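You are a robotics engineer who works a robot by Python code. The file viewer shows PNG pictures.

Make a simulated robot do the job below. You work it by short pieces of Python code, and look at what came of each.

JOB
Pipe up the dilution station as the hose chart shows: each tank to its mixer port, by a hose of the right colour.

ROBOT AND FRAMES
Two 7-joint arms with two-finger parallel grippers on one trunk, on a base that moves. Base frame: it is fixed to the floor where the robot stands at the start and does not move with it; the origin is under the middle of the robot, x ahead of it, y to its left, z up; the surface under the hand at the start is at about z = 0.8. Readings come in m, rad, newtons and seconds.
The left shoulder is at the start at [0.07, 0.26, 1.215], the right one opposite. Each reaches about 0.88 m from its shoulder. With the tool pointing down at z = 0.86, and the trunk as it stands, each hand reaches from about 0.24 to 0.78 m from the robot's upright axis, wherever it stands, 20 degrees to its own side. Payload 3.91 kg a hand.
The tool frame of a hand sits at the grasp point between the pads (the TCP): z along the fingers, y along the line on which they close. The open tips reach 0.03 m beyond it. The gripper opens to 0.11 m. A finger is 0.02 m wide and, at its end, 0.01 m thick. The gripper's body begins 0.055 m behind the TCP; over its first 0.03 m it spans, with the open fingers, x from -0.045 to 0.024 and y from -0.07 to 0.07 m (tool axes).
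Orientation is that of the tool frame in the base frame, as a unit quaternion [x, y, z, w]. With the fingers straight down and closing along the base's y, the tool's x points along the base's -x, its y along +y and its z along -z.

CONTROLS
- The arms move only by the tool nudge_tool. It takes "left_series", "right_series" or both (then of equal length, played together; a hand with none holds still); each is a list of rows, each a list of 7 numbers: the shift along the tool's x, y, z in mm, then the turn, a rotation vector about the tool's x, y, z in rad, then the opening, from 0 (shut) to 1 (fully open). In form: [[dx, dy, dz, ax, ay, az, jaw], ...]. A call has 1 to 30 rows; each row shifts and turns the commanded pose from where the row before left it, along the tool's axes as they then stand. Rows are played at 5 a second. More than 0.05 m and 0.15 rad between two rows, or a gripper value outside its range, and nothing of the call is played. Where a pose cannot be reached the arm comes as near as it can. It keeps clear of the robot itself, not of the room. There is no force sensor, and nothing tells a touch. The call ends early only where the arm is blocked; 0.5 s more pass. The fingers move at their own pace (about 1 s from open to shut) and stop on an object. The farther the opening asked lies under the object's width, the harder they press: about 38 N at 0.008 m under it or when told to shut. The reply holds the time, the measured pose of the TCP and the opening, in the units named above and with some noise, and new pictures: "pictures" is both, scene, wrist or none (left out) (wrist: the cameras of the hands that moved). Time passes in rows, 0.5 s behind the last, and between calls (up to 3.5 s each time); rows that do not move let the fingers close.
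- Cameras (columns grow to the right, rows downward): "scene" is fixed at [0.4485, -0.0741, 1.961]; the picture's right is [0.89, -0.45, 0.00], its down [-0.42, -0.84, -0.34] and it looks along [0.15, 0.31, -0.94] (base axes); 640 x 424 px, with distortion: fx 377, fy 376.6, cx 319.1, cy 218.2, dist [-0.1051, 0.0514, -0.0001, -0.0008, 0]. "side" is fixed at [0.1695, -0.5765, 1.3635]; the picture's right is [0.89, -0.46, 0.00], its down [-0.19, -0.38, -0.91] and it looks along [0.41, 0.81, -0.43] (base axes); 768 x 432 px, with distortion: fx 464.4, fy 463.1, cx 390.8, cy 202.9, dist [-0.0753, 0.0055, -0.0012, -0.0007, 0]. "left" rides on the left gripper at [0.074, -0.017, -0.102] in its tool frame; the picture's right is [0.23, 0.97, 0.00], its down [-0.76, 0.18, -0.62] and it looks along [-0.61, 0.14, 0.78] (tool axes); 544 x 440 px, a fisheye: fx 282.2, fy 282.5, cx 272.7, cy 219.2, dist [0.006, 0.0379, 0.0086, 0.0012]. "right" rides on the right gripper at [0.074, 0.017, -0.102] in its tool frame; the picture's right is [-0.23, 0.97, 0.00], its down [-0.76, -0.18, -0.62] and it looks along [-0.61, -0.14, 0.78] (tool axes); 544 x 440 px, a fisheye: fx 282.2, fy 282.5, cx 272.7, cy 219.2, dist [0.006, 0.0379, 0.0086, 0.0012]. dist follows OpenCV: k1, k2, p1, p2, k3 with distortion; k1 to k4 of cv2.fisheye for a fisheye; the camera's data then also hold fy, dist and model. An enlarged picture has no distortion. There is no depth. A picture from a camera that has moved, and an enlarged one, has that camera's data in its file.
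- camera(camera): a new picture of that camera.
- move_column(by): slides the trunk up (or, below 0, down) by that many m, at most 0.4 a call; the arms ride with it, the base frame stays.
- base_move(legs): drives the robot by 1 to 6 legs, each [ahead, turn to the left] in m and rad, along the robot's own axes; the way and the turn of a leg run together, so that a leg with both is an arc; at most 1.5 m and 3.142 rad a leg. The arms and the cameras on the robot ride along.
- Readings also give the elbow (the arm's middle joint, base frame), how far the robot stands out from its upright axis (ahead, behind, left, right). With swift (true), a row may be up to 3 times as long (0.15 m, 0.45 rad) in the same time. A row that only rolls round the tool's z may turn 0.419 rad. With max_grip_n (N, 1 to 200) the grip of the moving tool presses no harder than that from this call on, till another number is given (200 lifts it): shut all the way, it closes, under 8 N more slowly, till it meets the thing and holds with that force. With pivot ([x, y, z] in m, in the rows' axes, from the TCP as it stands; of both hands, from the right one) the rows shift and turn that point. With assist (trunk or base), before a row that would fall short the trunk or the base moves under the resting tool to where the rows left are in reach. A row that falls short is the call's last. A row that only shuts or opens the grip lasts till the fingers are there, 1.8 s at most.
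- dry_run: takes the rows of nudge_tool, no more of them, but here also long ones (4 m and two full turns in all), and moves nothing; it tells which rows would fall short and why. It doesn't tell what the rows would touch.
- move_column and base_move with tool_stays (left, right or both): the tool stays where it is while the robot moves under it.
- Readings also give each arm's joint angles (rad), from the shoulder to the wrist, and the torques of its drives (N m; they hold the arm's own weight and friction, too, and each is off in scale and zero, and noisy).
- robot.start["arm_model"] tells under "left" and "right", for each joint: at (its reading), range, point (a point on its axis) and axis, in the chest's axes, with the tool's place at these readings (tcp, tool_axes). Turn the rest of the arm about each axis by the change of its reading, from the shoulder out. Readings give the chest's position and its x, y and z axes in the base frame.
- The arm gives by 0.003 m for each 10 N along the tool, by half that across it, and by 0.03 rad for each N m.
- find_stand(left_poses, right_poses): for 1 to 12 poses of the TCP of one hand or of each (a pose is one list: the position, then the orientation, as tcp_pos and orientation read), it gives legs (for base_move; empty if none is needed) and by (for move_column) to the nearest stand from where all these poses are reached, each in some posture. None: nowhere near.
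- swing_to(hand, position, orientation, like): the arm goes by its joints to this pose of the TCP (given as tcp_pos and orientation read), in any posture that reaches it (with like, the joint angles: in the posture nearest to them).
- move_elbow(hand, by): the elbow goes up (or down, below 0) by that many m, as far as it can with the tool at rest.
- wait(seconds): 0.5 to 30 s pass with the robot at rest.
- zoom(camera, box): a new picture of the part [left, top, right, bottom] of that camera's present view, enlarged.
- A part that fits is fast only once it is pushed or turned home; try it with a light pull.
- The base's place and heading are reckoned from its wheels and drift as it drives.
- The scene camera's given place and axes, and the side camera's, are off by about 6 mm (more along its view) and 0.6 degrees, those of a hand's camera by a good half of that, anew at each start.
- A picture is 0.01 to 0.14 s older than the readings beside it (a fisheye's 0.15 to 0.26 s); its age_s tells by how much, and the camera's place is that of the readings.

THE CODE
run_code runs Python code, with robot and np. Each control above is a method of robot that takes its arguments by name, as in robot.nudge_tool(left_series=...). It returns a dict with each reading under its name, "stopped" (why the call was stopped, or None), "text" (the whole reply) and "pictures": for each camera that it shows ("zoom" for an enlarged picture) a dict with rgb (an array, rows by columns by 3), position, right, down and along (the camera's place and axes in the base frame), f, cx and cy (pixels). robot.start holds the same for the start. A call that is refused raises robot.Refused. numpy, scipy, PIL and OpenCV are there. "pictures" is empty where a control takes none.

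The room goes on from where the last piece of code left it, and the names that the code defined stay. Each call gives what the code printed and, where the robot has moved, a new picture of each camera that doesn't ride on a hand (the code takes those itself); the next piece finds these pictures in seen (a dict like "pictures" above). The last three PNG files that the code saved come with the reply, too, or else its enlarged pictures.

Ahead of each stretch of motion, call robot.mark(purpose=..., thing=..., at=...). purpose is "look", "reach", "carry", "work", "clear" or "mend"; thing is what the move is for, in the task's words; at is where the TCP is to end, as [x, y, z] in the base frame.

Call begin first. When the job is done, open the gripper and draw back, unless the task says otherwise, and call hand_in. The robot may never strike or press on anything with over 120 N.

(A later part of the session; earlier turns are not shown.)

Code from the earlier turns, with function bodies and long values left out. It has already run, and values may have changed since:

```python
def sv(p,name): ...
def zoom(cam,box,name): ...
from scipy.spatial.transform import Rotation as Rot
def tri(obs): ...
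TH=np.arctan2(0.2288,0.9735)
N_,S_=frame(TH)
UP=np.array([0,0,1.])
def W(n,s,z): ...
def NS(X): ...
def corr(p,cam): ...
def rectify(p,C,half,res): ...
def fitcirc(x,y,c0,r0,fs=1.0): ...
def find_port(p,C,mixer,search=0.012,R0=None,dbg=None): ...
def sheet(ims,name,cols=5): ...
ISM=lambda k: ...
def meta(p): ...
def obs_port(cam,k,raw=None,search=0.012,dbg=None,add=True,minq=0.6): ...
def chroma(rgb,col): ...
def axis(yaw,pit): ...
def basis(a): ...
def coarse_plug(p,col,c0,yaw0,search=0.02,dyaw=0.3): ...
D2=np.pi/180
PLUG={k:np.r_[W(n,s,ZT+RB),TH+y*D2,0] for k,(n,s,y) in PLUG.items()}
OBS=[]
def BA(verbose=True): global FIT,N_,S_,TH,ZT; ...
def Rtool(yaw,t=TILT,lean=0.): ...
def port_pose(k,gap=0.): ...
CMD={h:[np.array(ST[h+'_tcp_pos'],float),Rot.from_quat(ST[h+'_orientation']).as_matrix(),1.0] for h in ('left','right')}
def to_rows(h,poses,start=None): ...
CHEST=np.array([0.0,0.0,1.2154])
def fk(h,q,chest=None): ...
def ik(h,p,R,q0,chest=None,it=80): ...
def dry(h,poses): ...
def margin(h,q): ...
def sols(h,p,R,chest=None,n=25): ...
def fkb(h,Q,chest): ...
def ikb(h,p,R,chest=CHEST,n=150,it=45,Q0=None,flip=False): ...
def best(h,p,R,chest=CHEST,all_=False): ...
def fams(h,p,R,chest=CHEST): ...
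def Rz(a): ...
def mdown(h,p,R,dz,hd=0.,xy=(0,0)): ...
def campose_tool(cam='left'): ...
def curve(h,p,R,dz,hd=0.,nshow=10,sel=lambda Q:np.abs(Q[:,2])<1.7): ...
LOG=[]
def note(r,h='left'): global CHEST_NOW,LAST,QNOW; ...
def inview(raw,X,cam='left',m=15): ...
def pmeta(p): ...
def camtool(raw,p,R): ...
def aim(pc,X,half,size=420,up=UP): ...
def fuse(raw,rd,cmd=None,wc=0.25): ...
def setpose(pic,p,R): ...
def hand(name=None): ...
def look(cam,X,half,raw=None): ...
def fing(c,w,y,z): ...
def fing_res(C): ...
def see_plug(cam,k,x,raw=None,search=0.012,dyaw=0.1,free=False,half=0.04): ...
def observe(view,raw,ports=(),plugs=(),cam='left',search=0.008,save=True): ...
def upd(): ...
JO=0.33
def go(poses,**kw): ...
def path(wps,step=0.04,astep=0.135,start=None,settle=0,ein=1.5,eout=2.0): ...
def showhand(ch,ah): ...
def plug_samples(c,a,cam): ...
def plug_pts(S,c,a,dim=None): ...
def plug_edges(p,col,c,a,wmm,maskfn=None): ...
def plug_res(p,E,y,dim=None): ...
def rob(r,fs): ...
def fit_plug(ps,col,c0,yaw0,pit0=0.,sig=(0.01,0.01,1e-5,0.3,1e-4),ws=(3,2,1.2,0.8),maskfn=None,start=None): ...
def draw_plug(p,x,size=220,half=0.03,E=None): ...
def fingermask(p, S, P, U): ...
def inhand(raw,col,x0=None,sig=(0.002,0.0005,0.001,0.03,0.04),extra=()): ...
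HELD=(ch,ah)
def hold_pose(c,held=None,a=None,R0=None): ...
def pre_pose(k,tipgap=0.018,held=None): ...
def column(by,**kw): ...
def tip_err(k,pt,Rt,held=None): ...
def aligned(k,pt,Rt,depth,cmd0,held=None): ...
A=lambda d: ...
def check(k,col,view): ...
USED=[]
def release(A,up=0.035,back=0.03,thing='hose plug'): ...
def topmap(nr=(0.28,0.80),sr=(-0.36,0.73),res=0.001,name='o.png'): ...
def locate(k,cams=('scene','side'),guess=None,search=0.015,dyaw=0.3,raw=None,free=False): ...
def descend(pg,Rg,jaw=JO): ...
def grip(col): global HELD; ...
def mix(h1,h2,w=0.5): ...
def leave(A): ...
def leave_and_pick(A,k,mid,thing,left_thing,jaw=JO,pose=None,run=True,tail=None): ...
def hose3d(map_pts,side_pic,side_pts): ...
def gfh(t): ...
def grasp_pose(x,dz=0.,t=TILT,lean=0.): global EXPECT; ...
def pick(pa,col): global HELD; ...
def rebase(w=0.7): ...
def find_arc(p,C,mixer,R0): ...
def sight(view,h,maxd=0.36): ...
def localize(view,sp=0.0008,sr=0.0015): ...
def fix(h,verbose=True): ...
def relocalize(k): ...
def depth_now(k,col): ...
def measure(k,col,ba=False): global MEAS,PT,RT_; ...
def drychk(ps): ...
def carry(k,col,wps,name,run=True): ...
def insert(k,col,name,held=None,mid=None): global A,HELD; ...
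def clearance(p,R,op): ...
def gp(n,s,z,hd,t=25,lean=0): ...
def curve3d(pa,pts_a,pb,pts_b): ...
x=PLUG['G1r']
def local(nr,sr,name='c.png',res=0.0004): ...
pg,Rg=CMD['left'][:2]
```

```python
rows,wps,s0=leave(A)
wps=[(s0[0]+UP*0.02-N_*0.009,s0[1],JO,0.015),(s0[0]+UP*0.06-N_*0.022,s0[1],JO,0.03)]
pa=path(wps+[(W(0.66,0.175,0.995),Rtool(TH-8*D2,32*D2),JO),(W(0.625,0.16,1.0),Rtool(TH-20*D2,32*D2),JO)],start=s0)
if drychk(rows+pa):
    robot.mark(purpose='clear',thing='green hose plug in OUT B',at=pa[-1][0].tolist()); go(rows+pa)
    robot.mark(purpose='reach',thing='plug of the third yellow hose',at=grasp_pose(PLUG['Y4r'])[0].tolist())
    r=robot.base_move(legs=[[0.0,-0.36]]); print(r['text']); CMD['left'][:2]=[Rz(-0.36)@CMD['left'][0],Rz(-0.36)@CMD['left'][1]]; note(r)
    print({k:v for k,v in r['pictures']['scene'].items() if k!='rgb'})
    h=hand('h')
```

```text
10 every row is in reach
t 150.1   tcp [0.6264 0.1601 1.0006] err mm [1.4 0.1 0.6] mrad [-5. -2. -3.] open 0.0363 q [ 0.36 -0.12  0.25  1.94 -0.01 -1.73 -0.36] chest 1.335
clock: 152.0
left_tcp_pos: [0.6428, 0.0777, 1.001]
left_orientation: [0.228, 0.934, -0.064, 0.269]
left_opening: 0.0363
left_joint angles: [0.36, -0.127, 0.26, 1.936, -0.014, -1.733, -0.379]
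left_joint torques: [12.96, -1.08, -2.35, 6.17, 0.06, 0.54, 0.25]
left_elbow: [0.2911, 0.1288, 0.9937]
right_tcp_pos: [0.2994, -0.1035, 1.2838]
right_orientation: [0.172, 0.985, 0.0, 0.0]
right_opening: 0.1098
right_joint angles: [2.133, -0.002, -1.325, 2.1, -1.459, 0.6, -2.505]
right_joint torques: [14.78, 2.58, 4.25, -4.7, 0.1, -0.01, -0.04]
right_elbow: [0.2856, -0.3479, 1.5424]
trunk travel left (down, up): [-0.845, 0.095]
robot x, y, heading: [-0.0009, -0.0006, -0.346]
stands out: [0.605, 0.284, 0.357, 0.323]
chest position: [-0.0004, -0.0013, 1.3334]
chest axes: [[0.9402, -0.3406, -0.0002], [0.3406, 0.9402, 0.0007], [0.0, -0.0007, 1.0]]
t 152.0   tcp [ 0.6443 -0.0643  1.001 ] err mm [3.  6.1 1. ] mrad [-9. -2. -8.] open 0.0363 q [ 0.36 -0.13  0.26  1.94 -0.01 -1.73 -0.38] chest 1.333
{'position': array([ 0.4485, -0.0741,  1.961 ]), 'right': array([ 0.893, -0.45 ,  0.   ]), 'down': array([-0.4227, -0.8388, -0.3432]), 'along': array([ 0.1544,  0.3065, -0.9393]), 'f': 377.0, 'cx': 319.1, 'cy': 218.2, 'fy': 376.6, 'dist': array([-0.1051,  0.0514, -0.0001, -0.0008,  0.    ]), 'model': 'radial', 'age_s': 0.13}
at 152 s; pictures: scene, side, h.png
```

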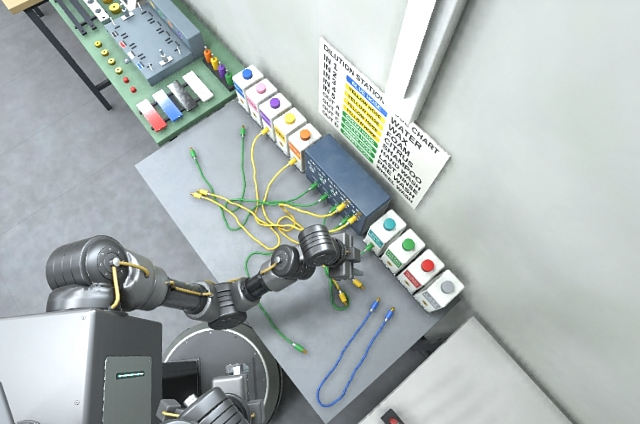

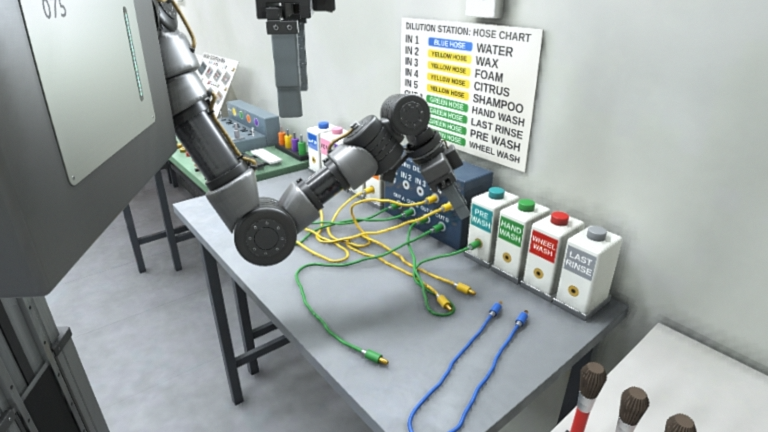

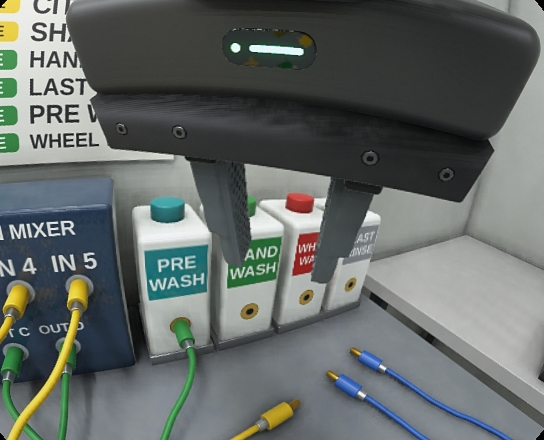

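```python
OBS[:]=[o for o in OBS if o['view']!='tmp']
observe('tmp',h,['HAND','WHEEL','LAST'],[],search=0.016,save=False)
pt,Rt=localize('tmp',sp=0.005,sr=0.004); OBS[:]=[o for o in OBS if o['view']!='tmp']
p,R=h['tcp']; h_=dict(h); h_['tcp']=(pt,Rt); setpose(h_,pt,Rt)
print(sight('tmp',h_)); pt,Rt=localize('tmp',sp=0.005,sr=0.01); OBS[:]=[o for o in OBS if o['view']!='tmp']
print('shift',(pt-p)*1e3,'turn mrad',Rot.from_matrix(Rt@R.T).as_rotvec()*1e3)
```

```text
HAND [2.5 1.7] 10.82 | WHEEL [3.3 2.1] 10.75 | LAST [4.4 2.3] 10.65 | 
localize n 3 d mm [-1.75 -1.33  0.13] mrad [0.6 1.1 2.9] cost 1.3
['IN4(0.36) [1.4 0.5]', 'IN5(0.39) [0.9 0.5]', 'D(0.51) [ 1.3 -0.2]', 'PRE(0.65) [ 0.4 -0.1]', 'HAND(1.00) [-0.1 -0.1]', 'WHEEL(0.83) [-0.1 -0.1]']
localize n 6 d mm [ 1.25  0.13 -1.42] mrad [ 2.9 -3.1  2.1] cost 0.8
shift [-0.2216 -1.2851 -1.286 ] turn mrad [-1.1736 -1.6455 -6.1166]
at 152 s; pictures: 983_zoom.png, 984_zoom.png, 985_zoom.png
```

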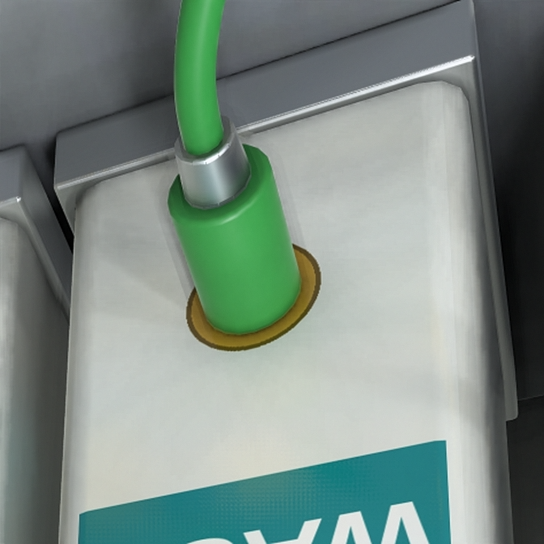

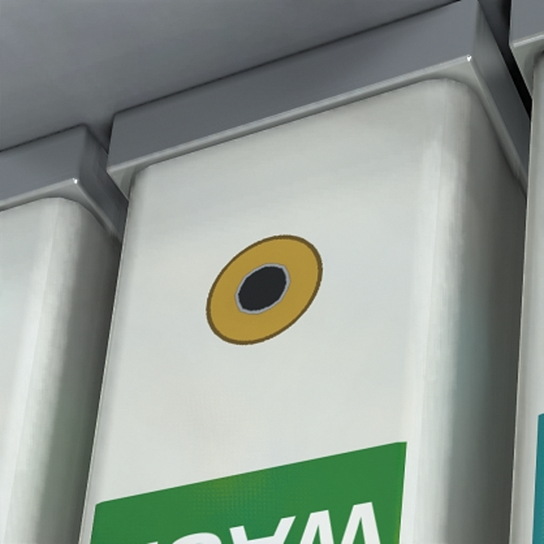

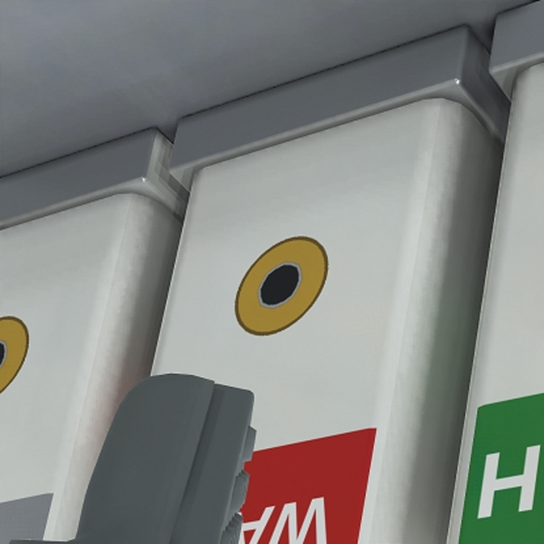

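```python
DR=np.array([-0.005,0,0.]); DR[1:]=(pt-Rz(DR[0])@p)[:2]; PAIRS=[]
def drift(p,R): return Rz(DR[0])@p+np.r_[DR[1:],0],Rz(DR[0])@R
_fuse=fuse
def fuse(raw,rd,cmd=None,wc=0.25): return drift(*_fuse(raw,rd))
def note(r,h='left'):
    global LAST,CHEST_NOW,QNOW
    LAST=r; CHEST_NOW=np.array(r['chest position']); QNOW=np.array(r[h+'_joint angles']); LOG.append({k:v for k,v in r.items() if k!='pictures'})
    p,R=drift(np.array(r[h+'_tcp_pos']),Rot.from_quat(r[h+'_orientation']).as_matrix())
    print('t %.1f'%r['clock'],'stopped' if r['stopped'] else '',r['stopped'] or '','tcp',NS(p),'err mm',np.round(NS(p-CMD[h][0])*1e3,1),'mrad',np.round(Rot.from_matrix(CMD[h][1].T@R).as_rotvec()*1e3,0),'open',r[h+'_opening'],'q',np.round(QNOW,2),'chest',round(CHEST_NOW[2],3))
    return p,R
h=hand(); CMD['left'][:2]=[h['tcp'][0].copy(),h['tcp'][1].copy()]
locate('Y4r',('left',),raw=h,search=0.006,dyaw=0.1); yl=PLUG['Y4r'].copy(); locate('Y4r',search=0.006,dyaw=0.1)
x=PLUG['Y4r']; pg,Rg=grasp_pose(x,t=28*D2)
pa=path([(pg+UP*0.07,Rtool(x[3]+8*D2,28*D2),JO)]+descend(pg,Rg),settle=1)
if drychk(pa): pick(pa,'Y')
```

```text
Y4r left [ 0.6523 -0.097   0.8074] heading -80.8 q 0.99
Y4r joint [ 0.6521 -0.0969  0.8076] heading -80.8 pitch 0.3 103 103
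Y4r scene [ 0.6517 -0.0964  0.8076] heading -80.8 q 0.98
Y4r side [ 0.6517 -0.097   0.8076] heading -81.0 q 0.96
Y4r joint [ 0.6519 -0.0965  0.8074] heading -80.9 pitch 0.2 194 214
10 left hand would fall short: row 8 (row 8: the arm would meet the robot's body; short by 0.005 m and 0.0 rad; another posture of the arm reaches the last pose; with assist the robot looks for a place from which the rows are in reach)
at 152 s; pictures: scene, side, a.png
```

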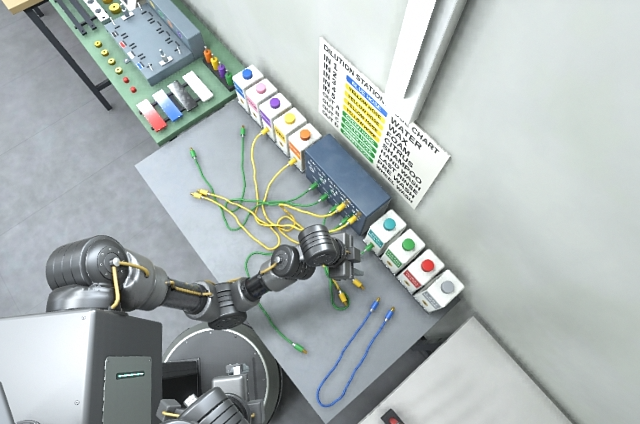

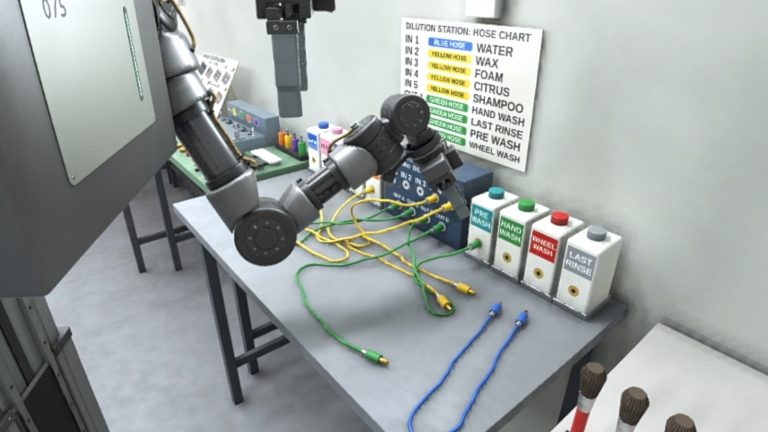

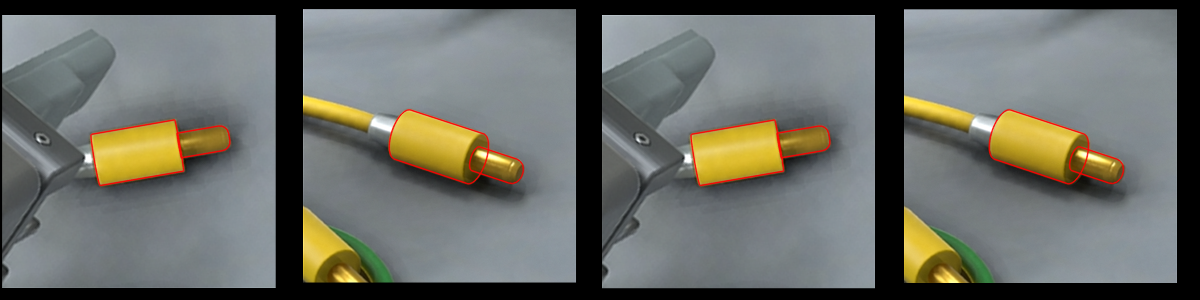

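```python
HD=-0.346
for tl in (28,33):
  pg,Rg=grasp_pose(x,t=tl*D2)
  for nm,mid in (('direct',[(pg+UP*0.05,Rg,JO)]),('turn first',[(pg+UP*0.14+S_*0.01,Rtool(x[3],40*D2),JO)]),('down first',[(pg+UP*0.06+S_*0.01,Rtool(TH-40*D2,30*D2),JO)]),('lean',[(pg+UP*0.09,Rtool(x[3],35*D2,-15*D2),JO)]),('lean2',[(pg+UP*0.09,Rtool(x[3],35*D2,15*D2),JO)])):
    print(tl,nm,dry('left',path(mid+descend(pg,Rg)))['text'][:120])
pg,Rg=grasp_pose(x,t=28*D2); curve('left',pg,Rg,0.12,HD,sel=lambda Q:np.abs(Q[:,2])<2.2); curve('left',pg+UP*0.08,Rg,0.12,HD,sel=lambda Q:(Q[:,2]<0)&(Q[:,2]>-2))
```

```text
28 direct every row is in reach
28 turn first every row is in reach
28 down first every row is in reach
28 lean every row is in reach
28 lean2 left hand would fall short: row 5, 6 (row 5: the arm would meet the robot's body; short by 0.007 m and 0.052 rad; anothe
33 direct left hand would fall short: row 7 (row 7: the arm would meet the robot's body; short by 0.016 m and 0.0 rad; another pos
33 turn first left hand would fall short: row 10 (row 10: the arm would meet the robot's body; short by 0.008 m and 0.0 rad; another p
33 down first left hand would fall short: row 5 (row 5: the arm would meet the robot's body; short by 0.003 m and 0.052 rad; another p
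33 lean left hand would fall short: row 9 (row 9: the arm would meet the robot's body; short by 0.009 m and 0.017 rad; another p
33 lean2 left hand would fall short: row 5, 6, 10 (row 5: the arm would meet the robot's body; short by 0.01 m and 0.07 rad; anot
   [ 0.49  0.3   0.01  1.12 -1.25 -0.88  0.31] elb [0.43 0.17 1.03] m 0.21
   [ 0.72  0.63 -0.9   1.22 -0.95 -0.33  0.82] elb [0.5  0.23 1.11] m 0.51
   [ 1.03  0.71 -1.57  1.29 -0.64 -0.11  1.15] elb [0.54 0.23 1.18] m 0.83
   [ 1.08  0.7  -1.69  1.3  -0.58 -0.08  1.2 ] elb [0.55 0.22 1.19] m 0.88
   [ 1.31  0.63 -2.2   1.33 -0.28  0.01  1.47] elb [0.56 0.19 1.24] m 0.37
   [ 0.49 -0.25  0.69  1.34  0.01 -1.53 -1.43] elb [0.33 0.02 1.02] m 0.16
   [ 0.51 -0.26  0.65  1.33  0.33 -1.52 -1.71] elb [0.33 0.01 1.02] m 0.14
   [ 0.57 -0.26  0.65  1.28  0.7  -1.5  -2.05] elb [ 0.34 -0.    1.04] m 0.14
   [ 1.31 -0.2   2.15  1.19  1.07 -0.48  2.76] elb [ 0.48 -0.05  1.22] m 0.20
   [ 0.85 -0.31  1.07  1.12  1.26 -1.19 -2.85] elb [ 0.39 -0.05  1.1 ] m 0.10
   [ 0.72  0.63 -0.64  1.4  -1.26 -0.47  0.96] elb [0.5  0.24 1.12] m 0.21
   [ 0.99  0.77 -1.24  1.47 -0.95 -0.23  1.17] elb [0.54 0.25 1.18] m 0.52
   [ 1.28  0.78 -1.78  1.51 -0.66 -0.09  1.37] elb [0.56 0.24 1.25] m 0.78
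   [ 1.33  0.78 -1.87  1.52 -0.61 -0.08  1.4 ] elb [0.57 0.24 1.26] m 0.70
at 152 s; pictures: scene, side
```

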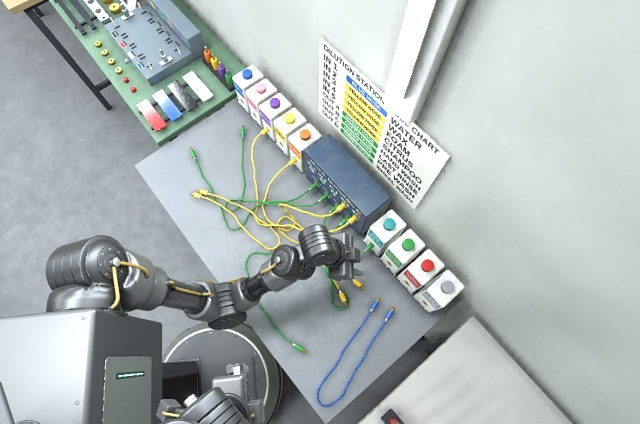

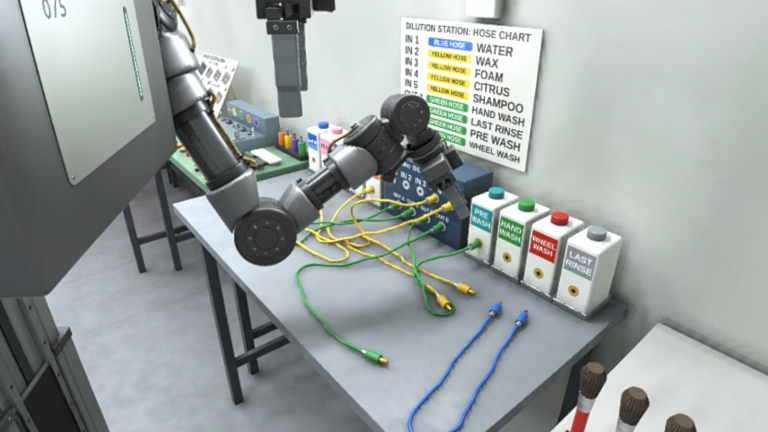

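```python
def chestpose(dz=None): return np.array([0,0,CHEST_NOW[2] if dz is None else CHEST[2]+dz])
def fkw(q,dz=None):
    p,R,pts,_=fk('left',q,chestpose(dz)); M=Rz(HD); return M@p,M@R,pts@M.T
def iklike(p,R,like,dz=None):
    Q,pts=ikb('left',Rz(-HD)@p,Rz(-HD)@R,chestpose(dz),n=400); return Q[np.linalg.norm(Q-like,axis=1).argmin()]
def swingsim(q0,q1):
    for u in np.linspace(0,1,9):
        p,R,pts=fkw(q0+(q1-q0)*u); print('%.2f'%u,np.round(NS(p),3),'wrist',np.round(NS(pts[5]),2),'elbow',np.round(NS(pts[3]),2),clearance(p,R,0.036))
ph=pg+UP*0.10; q1=iklike(ph,Rg,np.array([0.99,0.77,-1.24,1.47,-0.95,-0.23,1.17])); print(q1); swingsim(QNOW,q1)
```

```text
[ 1.0367  0.7912 -1.2472  1.5152 -0.9833 -0.2267  1.2253]
0.00 [ 0.644 -0.063  1.   ] wrist [0.57 0.   1.16] elbow [0.31 0.06 0.99] (np.float64(77.9), np.float64(169.1))
0.12 [ 0.686 -0.114  1.06 ] wrist [ 0.57 -0.04  1.19] elbow [0.36 0.08 1.01] (99.0, np.float64(226.8))
0.25 [ 0.701 -0.17   1.108] wrist [ 0.57 -0.08  1.21] elbow [0.4  0.1  1.02] (99.0, np.float64(272.6))
0.38 [ 0.695 -0.219  1.131] wrist [ 0.56 -0.11  1.21] elbow [0.44 0.12 1.05] (99.0, np.float64(276.2))
0.50 [ 0.678 -0.252  1.123] wrist [ 0.56 -0.12  1.2 ] elbow [0.47 0.14 1.07] (99.0, np.float64(264.4))
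0.62 [ 0.662 -0.259  1.088] wrist [ 0.57 -0.12  1.18] elbow [0.5  0.16 1.1 ] (99.0, np.float64(239.4))
0.75 [ 0.652 -0.233  1.035] wrist [ 0.59 -0.1   1.15] elbow [0.52 0.19 1.13] (99.0, np.float64(200.3))
0.88 [ 0.65  -0.173  0.979] wrist [ 0.61 -0.05  1.12] elbow [0.54 0.22 1.16] (np.float64(73.5), np.float64(144.5))
1.00 [ 0.65  -0.083  0.933] wrist [0.64 0.01 1.1 ] elbow [0.54 0.26 1.2 ] (np.float64(58.1), np.float64(101.3))
at 152 s; pictures: none, as the robot has not moved
```

```python
def swing(p,R,like):
    pr=Rz(-DR[0])@(p-np.r_[DR[1:],0]); Rr=Rz(-DR[0])@R
    r=robot.swing_to(hand='left',position=pr.tolist(),orientation=Rot.from_matrix(Rr).as_quat().tolist(),like=list(map(float,like))); CMD['left'][:2]=[p.copy(),R.copy()]; note(r); return r
ph=pg+UP*0.09; q1=iklike(ph,Rg,np.array([0.8,0.67,-0.85,1.45,-1.15,-0.38,1.03])); print(q1)
robot.mark(purpose='reach',thing='plug of the third yellow hose',at=pg.tolist())
swing(ph,Rg,q1)
pg,Rg=grasp_pose(x,t=28*D2); pa=path(descend(pg,Rg),settle=1)
if drychk(pa): pick(pa,'Y')
```

```text
[ 0.8159  0.6995 -0.8287  1.4494 -1.1845 -0.3796  1.0593]
t 154.7   tcp [ 0.6498 -0.0822  0.9214] err mm [ 0.1  0.8 -1.2] mrad [ 0.  0. -6.] open 0.0363 q [ 0.81  0.7  -0.82  1.45 -1.18 -0.38  1.06] chest 1.334
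6 every row is in reach
t 156.6   tcp [ 0.6496 -0.0824  0.833 ] err mm [-0.1  0.6  0.4] mrad [ 1. -3. -6.] open 0.0147 q [ 0.71  0.63 -0.87  1.23 -0.96 -0.35  0.82] chest 1.334
ahead 13.5 left -0.1 below 24.1 mm, yaw 0.3 pitch 2.0 deg 58 64 85 | expected ahead 14.6 left 0.0 below 24.7 mm, yaw 0.0 pitch 2.2 deg
at 157 s; pictures: scene, side, h.png, a.png
```

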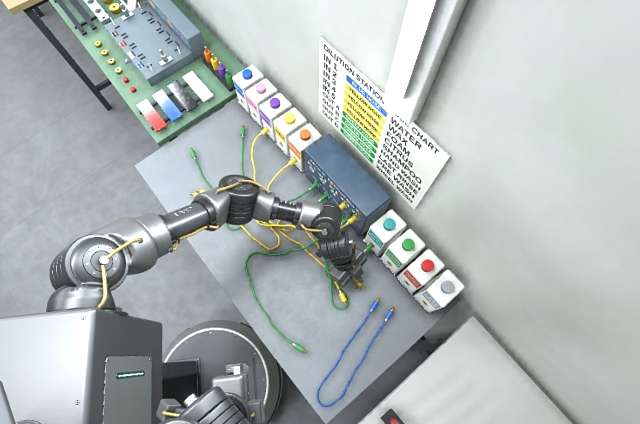

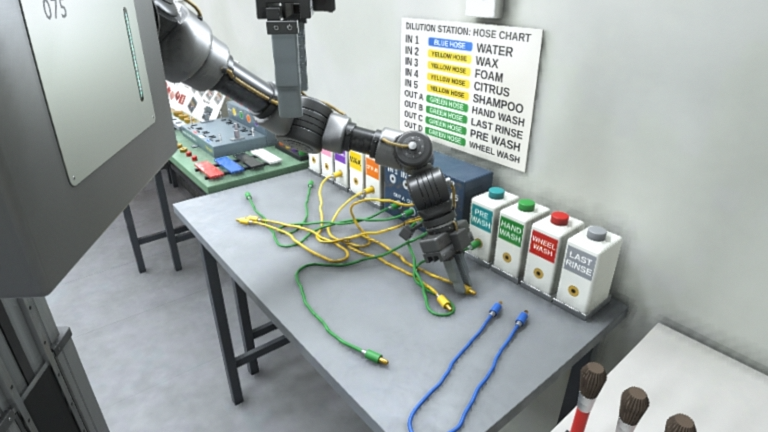

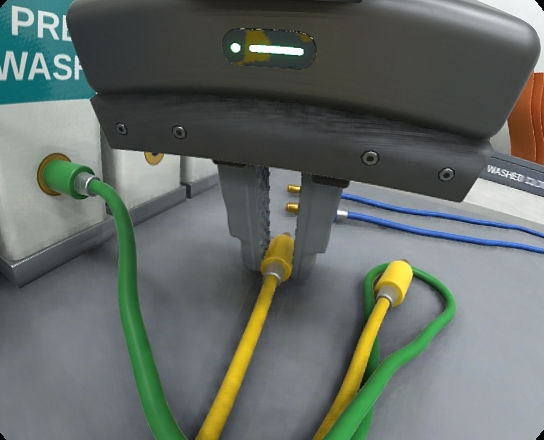

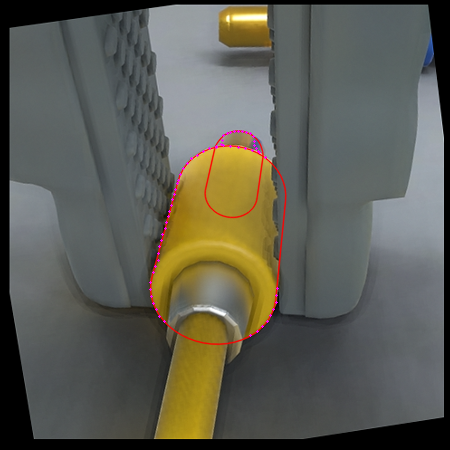

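```python
pg,Rg=CMD['left'][:2]
pb=path([(pg+W(-0.003,-0.015,0.03),Rg,0,0.02),(W(0.62,-0.20,0.97),Rtool(TH-90*D2,45*D2),0,0.025),(W(0.60,-0.25,1.04),Rtool(TH-90*D2,55*D2),0,0.025)])
if drychk(pb):
    robot.mark(purpose='carry',thing='third yellow hose, drawn out from under the others on its way to the WAX tank',at=pre_pose('WAX')[0].tolist()); go(pb); topmap(); zoom('side',[290,170,540,330],'b')
```

```text
13 every row is in reach
t 159.6   tcp [ 0.601 -0.25   1.039] err mm [ 1.  0. -1.] mrad [-0.  2. -4.] open 0.0147 q [ 0.84  0.5  -0.7   1.54 -1.   -0.28  0.98] chest 1.334
at 160 s; pictures: scene, side, o.png, b.png
```

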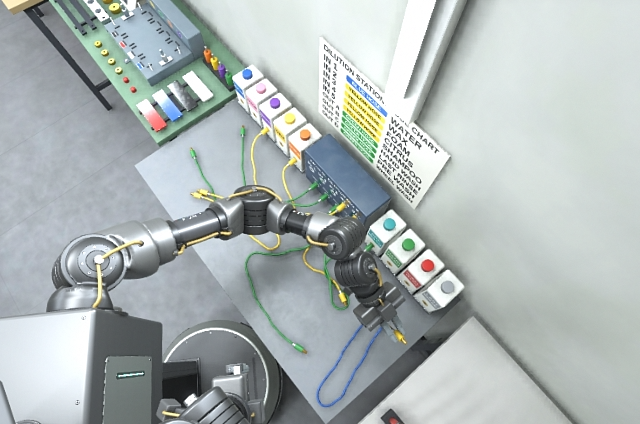

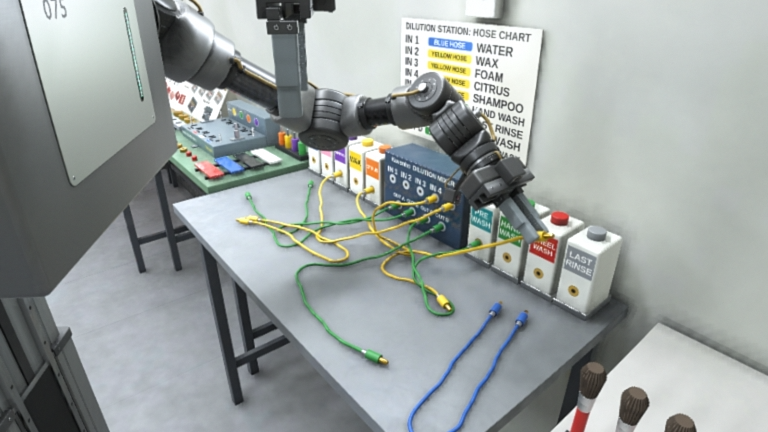

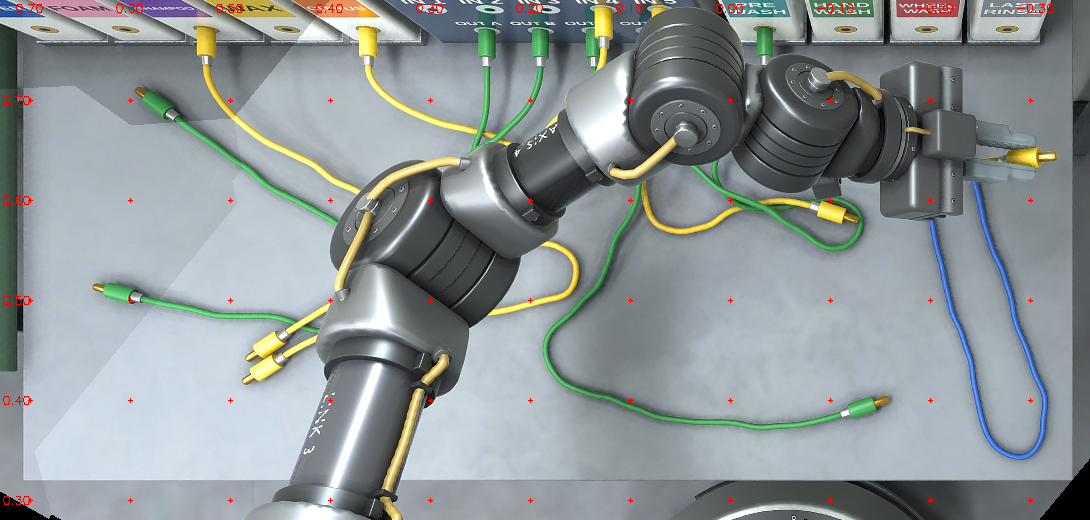

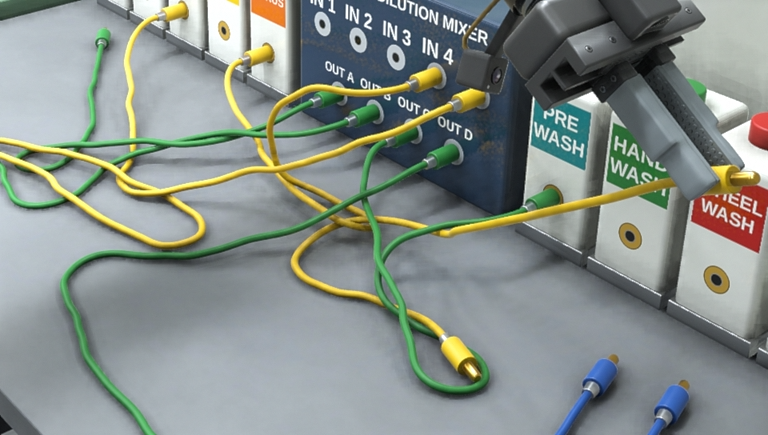

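```python
pb=path([(W(0.585,-0.27,1.20),Rtool(TH-88*D2,70*D2),0,0.022)])
if drychk(pb):
    go(pb); zoom('side',[290,170,540,330],'b'); print(LAST['left_joint torques']); sv(look('scene',W(0.63,0.02,0.83),0.2),'c.png')
```

```text
9 every row is in reach
t 161.9   tcp [ 0.584  -0.2696  1.2008] err mm [-1.   0.4  0.8] mrad [ 5.  3. -3.] open 0.0147 q [ 0.93  0.49 -0.56  1.77 -1.   -0.31  1.22] chest 1.334
[19.17, 0.79, 6.41, 3.33, 2.04, 0.52, 0.24]
at 162 s; pictures: scene, side, b.png, c.png
```

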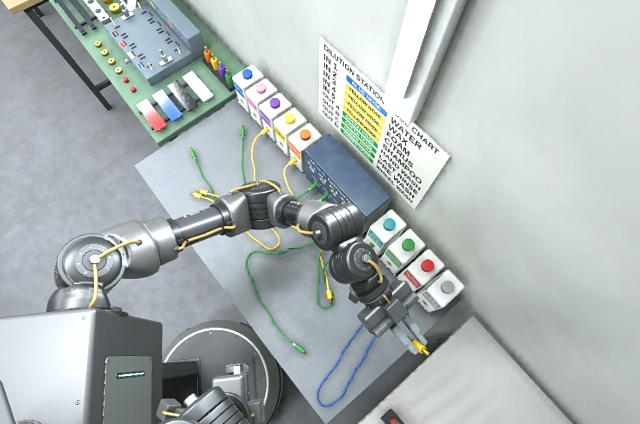

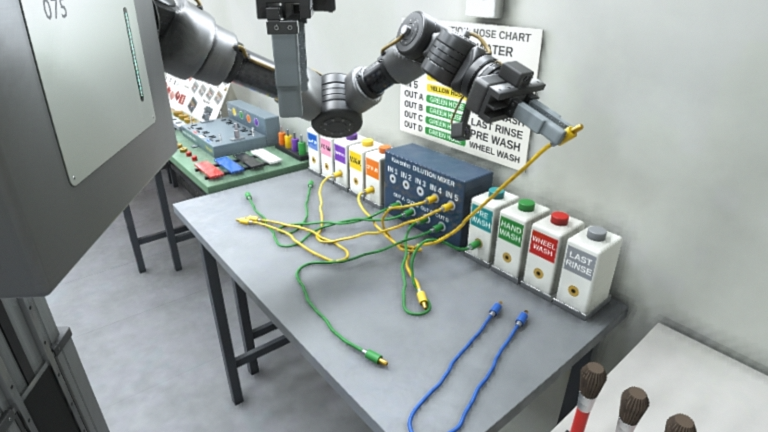

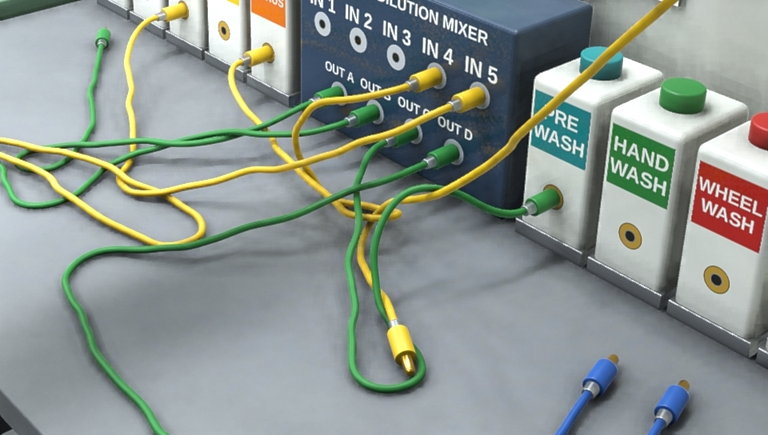

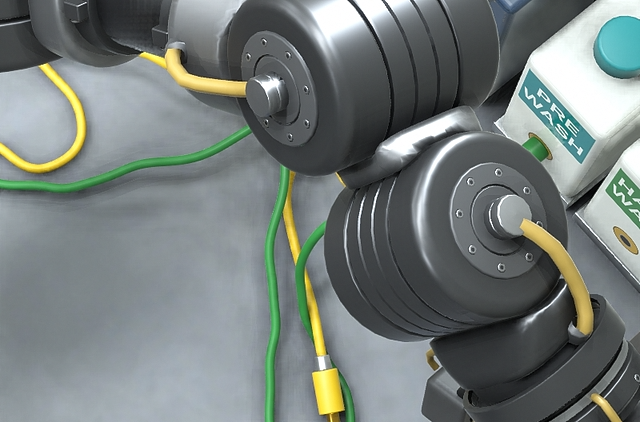

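```python
pb=path([(W(0.58,-0.275,1.30),Rtool(TH-88*D2,78*D2),0,0.016)],settle=1)
if drychk(pb):
    go(pb); zoom('side',[360,185,500,320],'b'); print(LAST['left_joint torques'])
```

```text
9 every row is in reach
t 163.9   tcp [ 0.5799 -0.2758  1.2991] err mm [-0.1 -0.8 -0.9] mrad [-1.  1.  1.] open 0.0147 q [ 1.05  0.47 -0.5   1.82 -1.02 -0.3   1.34] chest 1.334
[19.65, 0.53, 6.13, 2.46, 2.23, 0.24, 0.24]
at 164 s; pictures: scene, side, b.png
```

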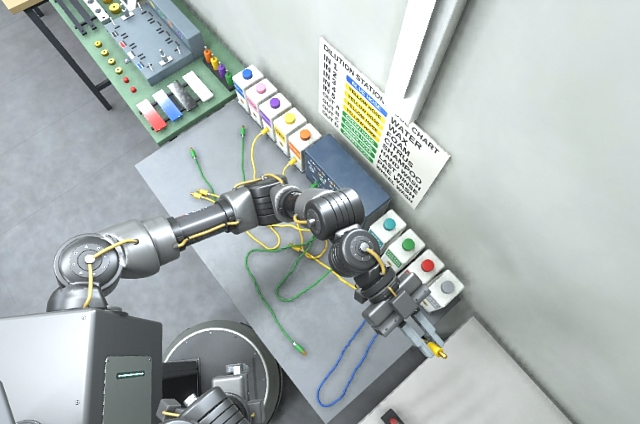

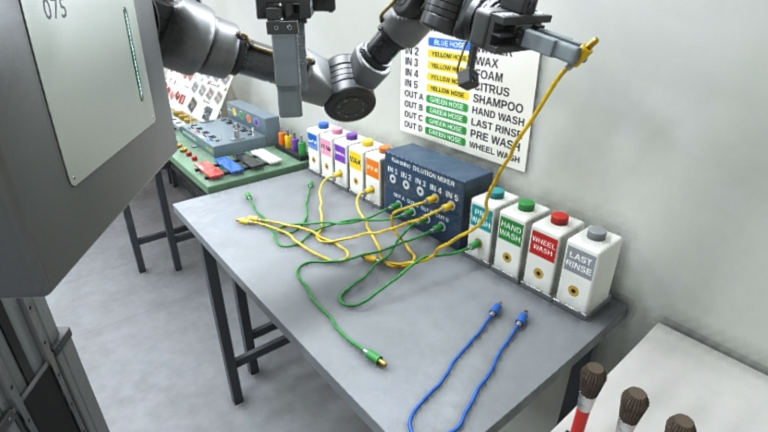

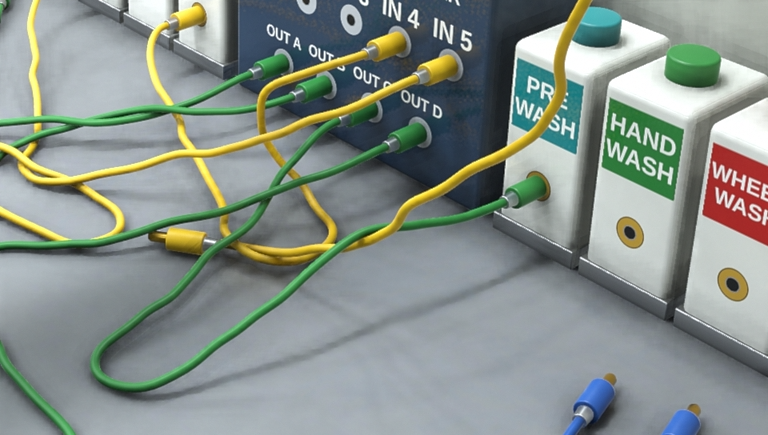

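```python
pb=path([(W(0.575,-0.28,1.39),Rtool(TH-88*D2,84*D2),0,0.016)],settle=1)
if drychk(pb):
    go(pb); zoom('side',[360,185,500,320],'b'); print(LAST['left_joint torques'])
```

```text
8 every row is in reach
t 166.5   tcp [ 0.5736 -0.2806  1.3881] err mm [-1.4 -0.6 -1.9] mrad [ 2. -1. -1.] open 0.0147 q [ 1.18  0.43 -0.46  1.8  -1.04 -0.3   1.44] chest 1.334
[19.35, -0.35, 5.77, 1.73, 2.33, 0.03, 0.23]
at 167 s; pictures: scene, side, b.png
```

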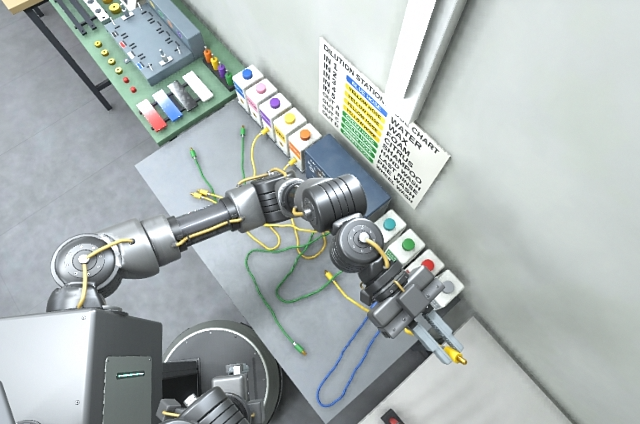

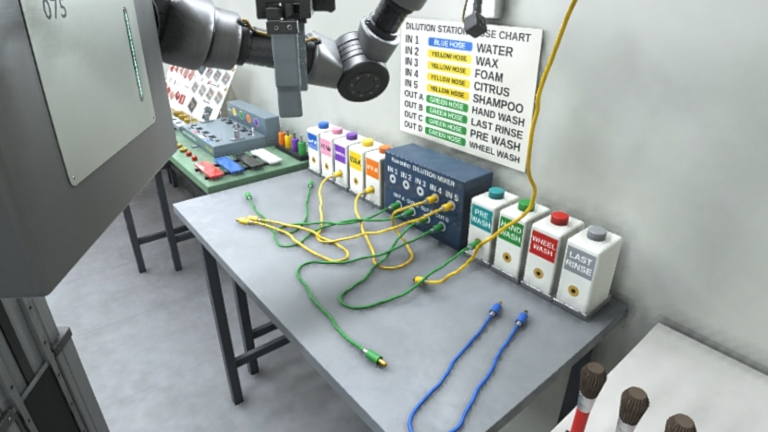

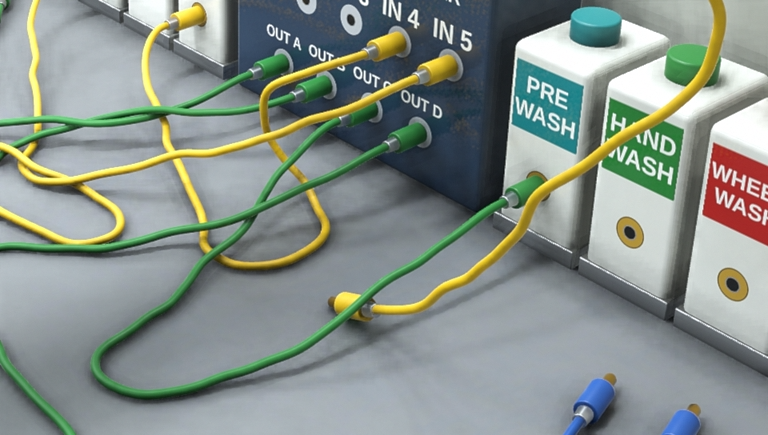

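```python
pb=path([(W(0.55,-0.275,1.50),Rtool(TH-80*D2,88*D2),0,0.025)],settle=1)
if drychk(pb):
    go(pb); zoom('side',[380,120,620,340],'b'); print(LAST['left_joint torques'])
```

```text
7 every row is in reach
t 169.1   tcp [ 0.5504 -0.2756  1.4982] err mm [ 0.4 -0.6 -1.8] mrad [1. 4. 2.] open 0.0147 q [ 1.43  0.39 -0.47  1.85 -1.15 -0.49  1.71] chest 1.334
[19.47, -1.35, 5.14, -0.45, 2.21, -0.15, 0.18]
at 170 s; pictures: scene, side, b.png
```

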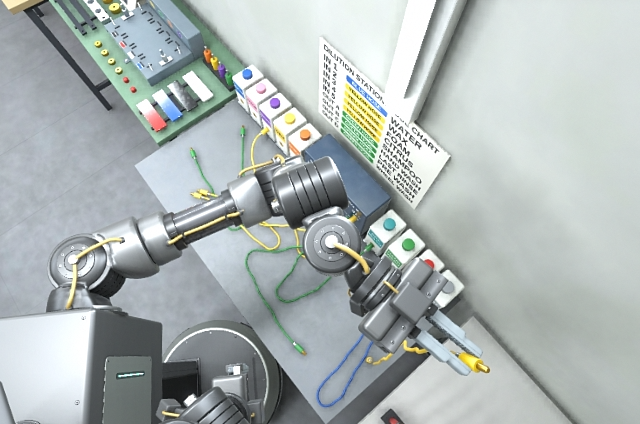

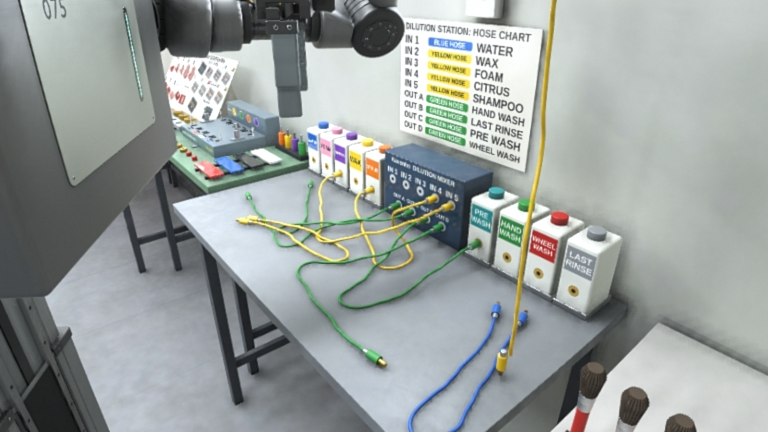

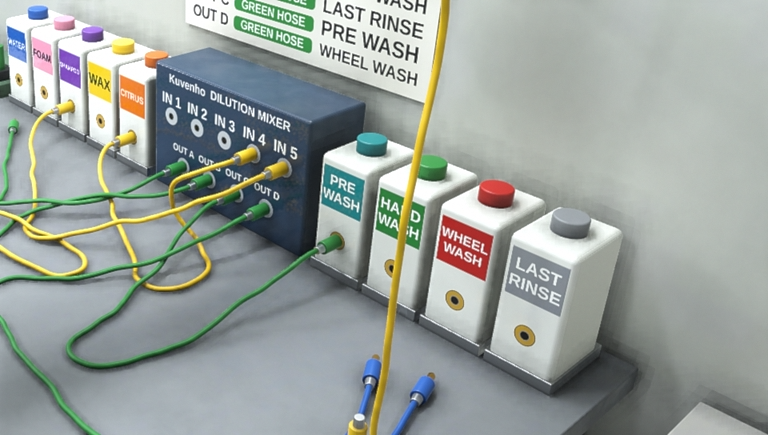

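```python
a=zoom('side',[470,320,550,390],'a'); b=zoom('scene',[345,325,435,385],'b')
sc=corr(seen['scene'],'scene'); sd=corr(seen['side'],'side')
X,e=tri([(sc,(370,360)),(sd,(502,361))]); print(NS(X),e)
```

```text
[ 0.5283 -0.2892  0.8299] [[-0.2, -0.0], [0.3, 0.0]]
at 173 s; pictures: a.png, b.png
```

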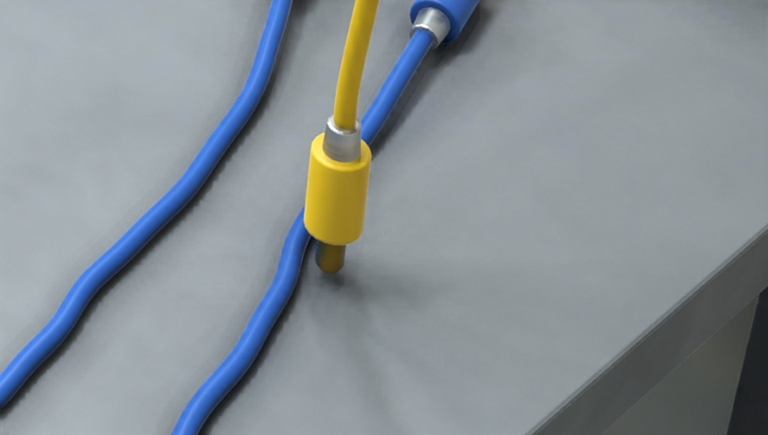

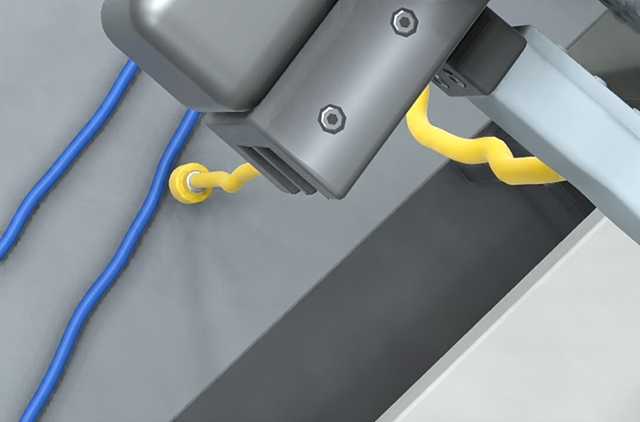

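```python
p1,R1=pre_pose('WAX',0.012)
wp=[(W(0.552,-0.26,1.53),Rtool(TH-76*D2,88*D2),0,0.02),(W(0.56,-0.11,1.53),Rtool(TH-45*D2,86*D2),0,0.022),(W(0.585,0.0,1.48),Rtool(TH-20*D2,82*D2),0,0.025),
    (W(0.615,0.14,1.385),Rtool(TH+0*D2,76*D2),0,0.035),(W(0.645,0.315,1.20),Rtool(TH+12*D2,60*D2),0),(W(0.655,0.405,1.0),Rtool(TH+8*D2,40*D2),0),(p1+W(-0.035,0,0.02),Rtool(TH,30*D2),0)]
carry('WAX','Y',lambda p1,R1:wp,'yellow hose plug to the WAX tank')
topmap()
```

```text
39 left hand would fall short: row 6, 7, 8, 9, 10, 11, 12, 13, 14, 15, 16, 17, 18, 19, 20 (row 6: joint 5, 7 at its end (1 is at the shoulder); short by 0.027 m and 0.105 rad; another posture of the arm reaches the last pose; with assist the robot looks for a place from which the rows are in reach)
at 173 s; pictures: scene, side, o.png
```

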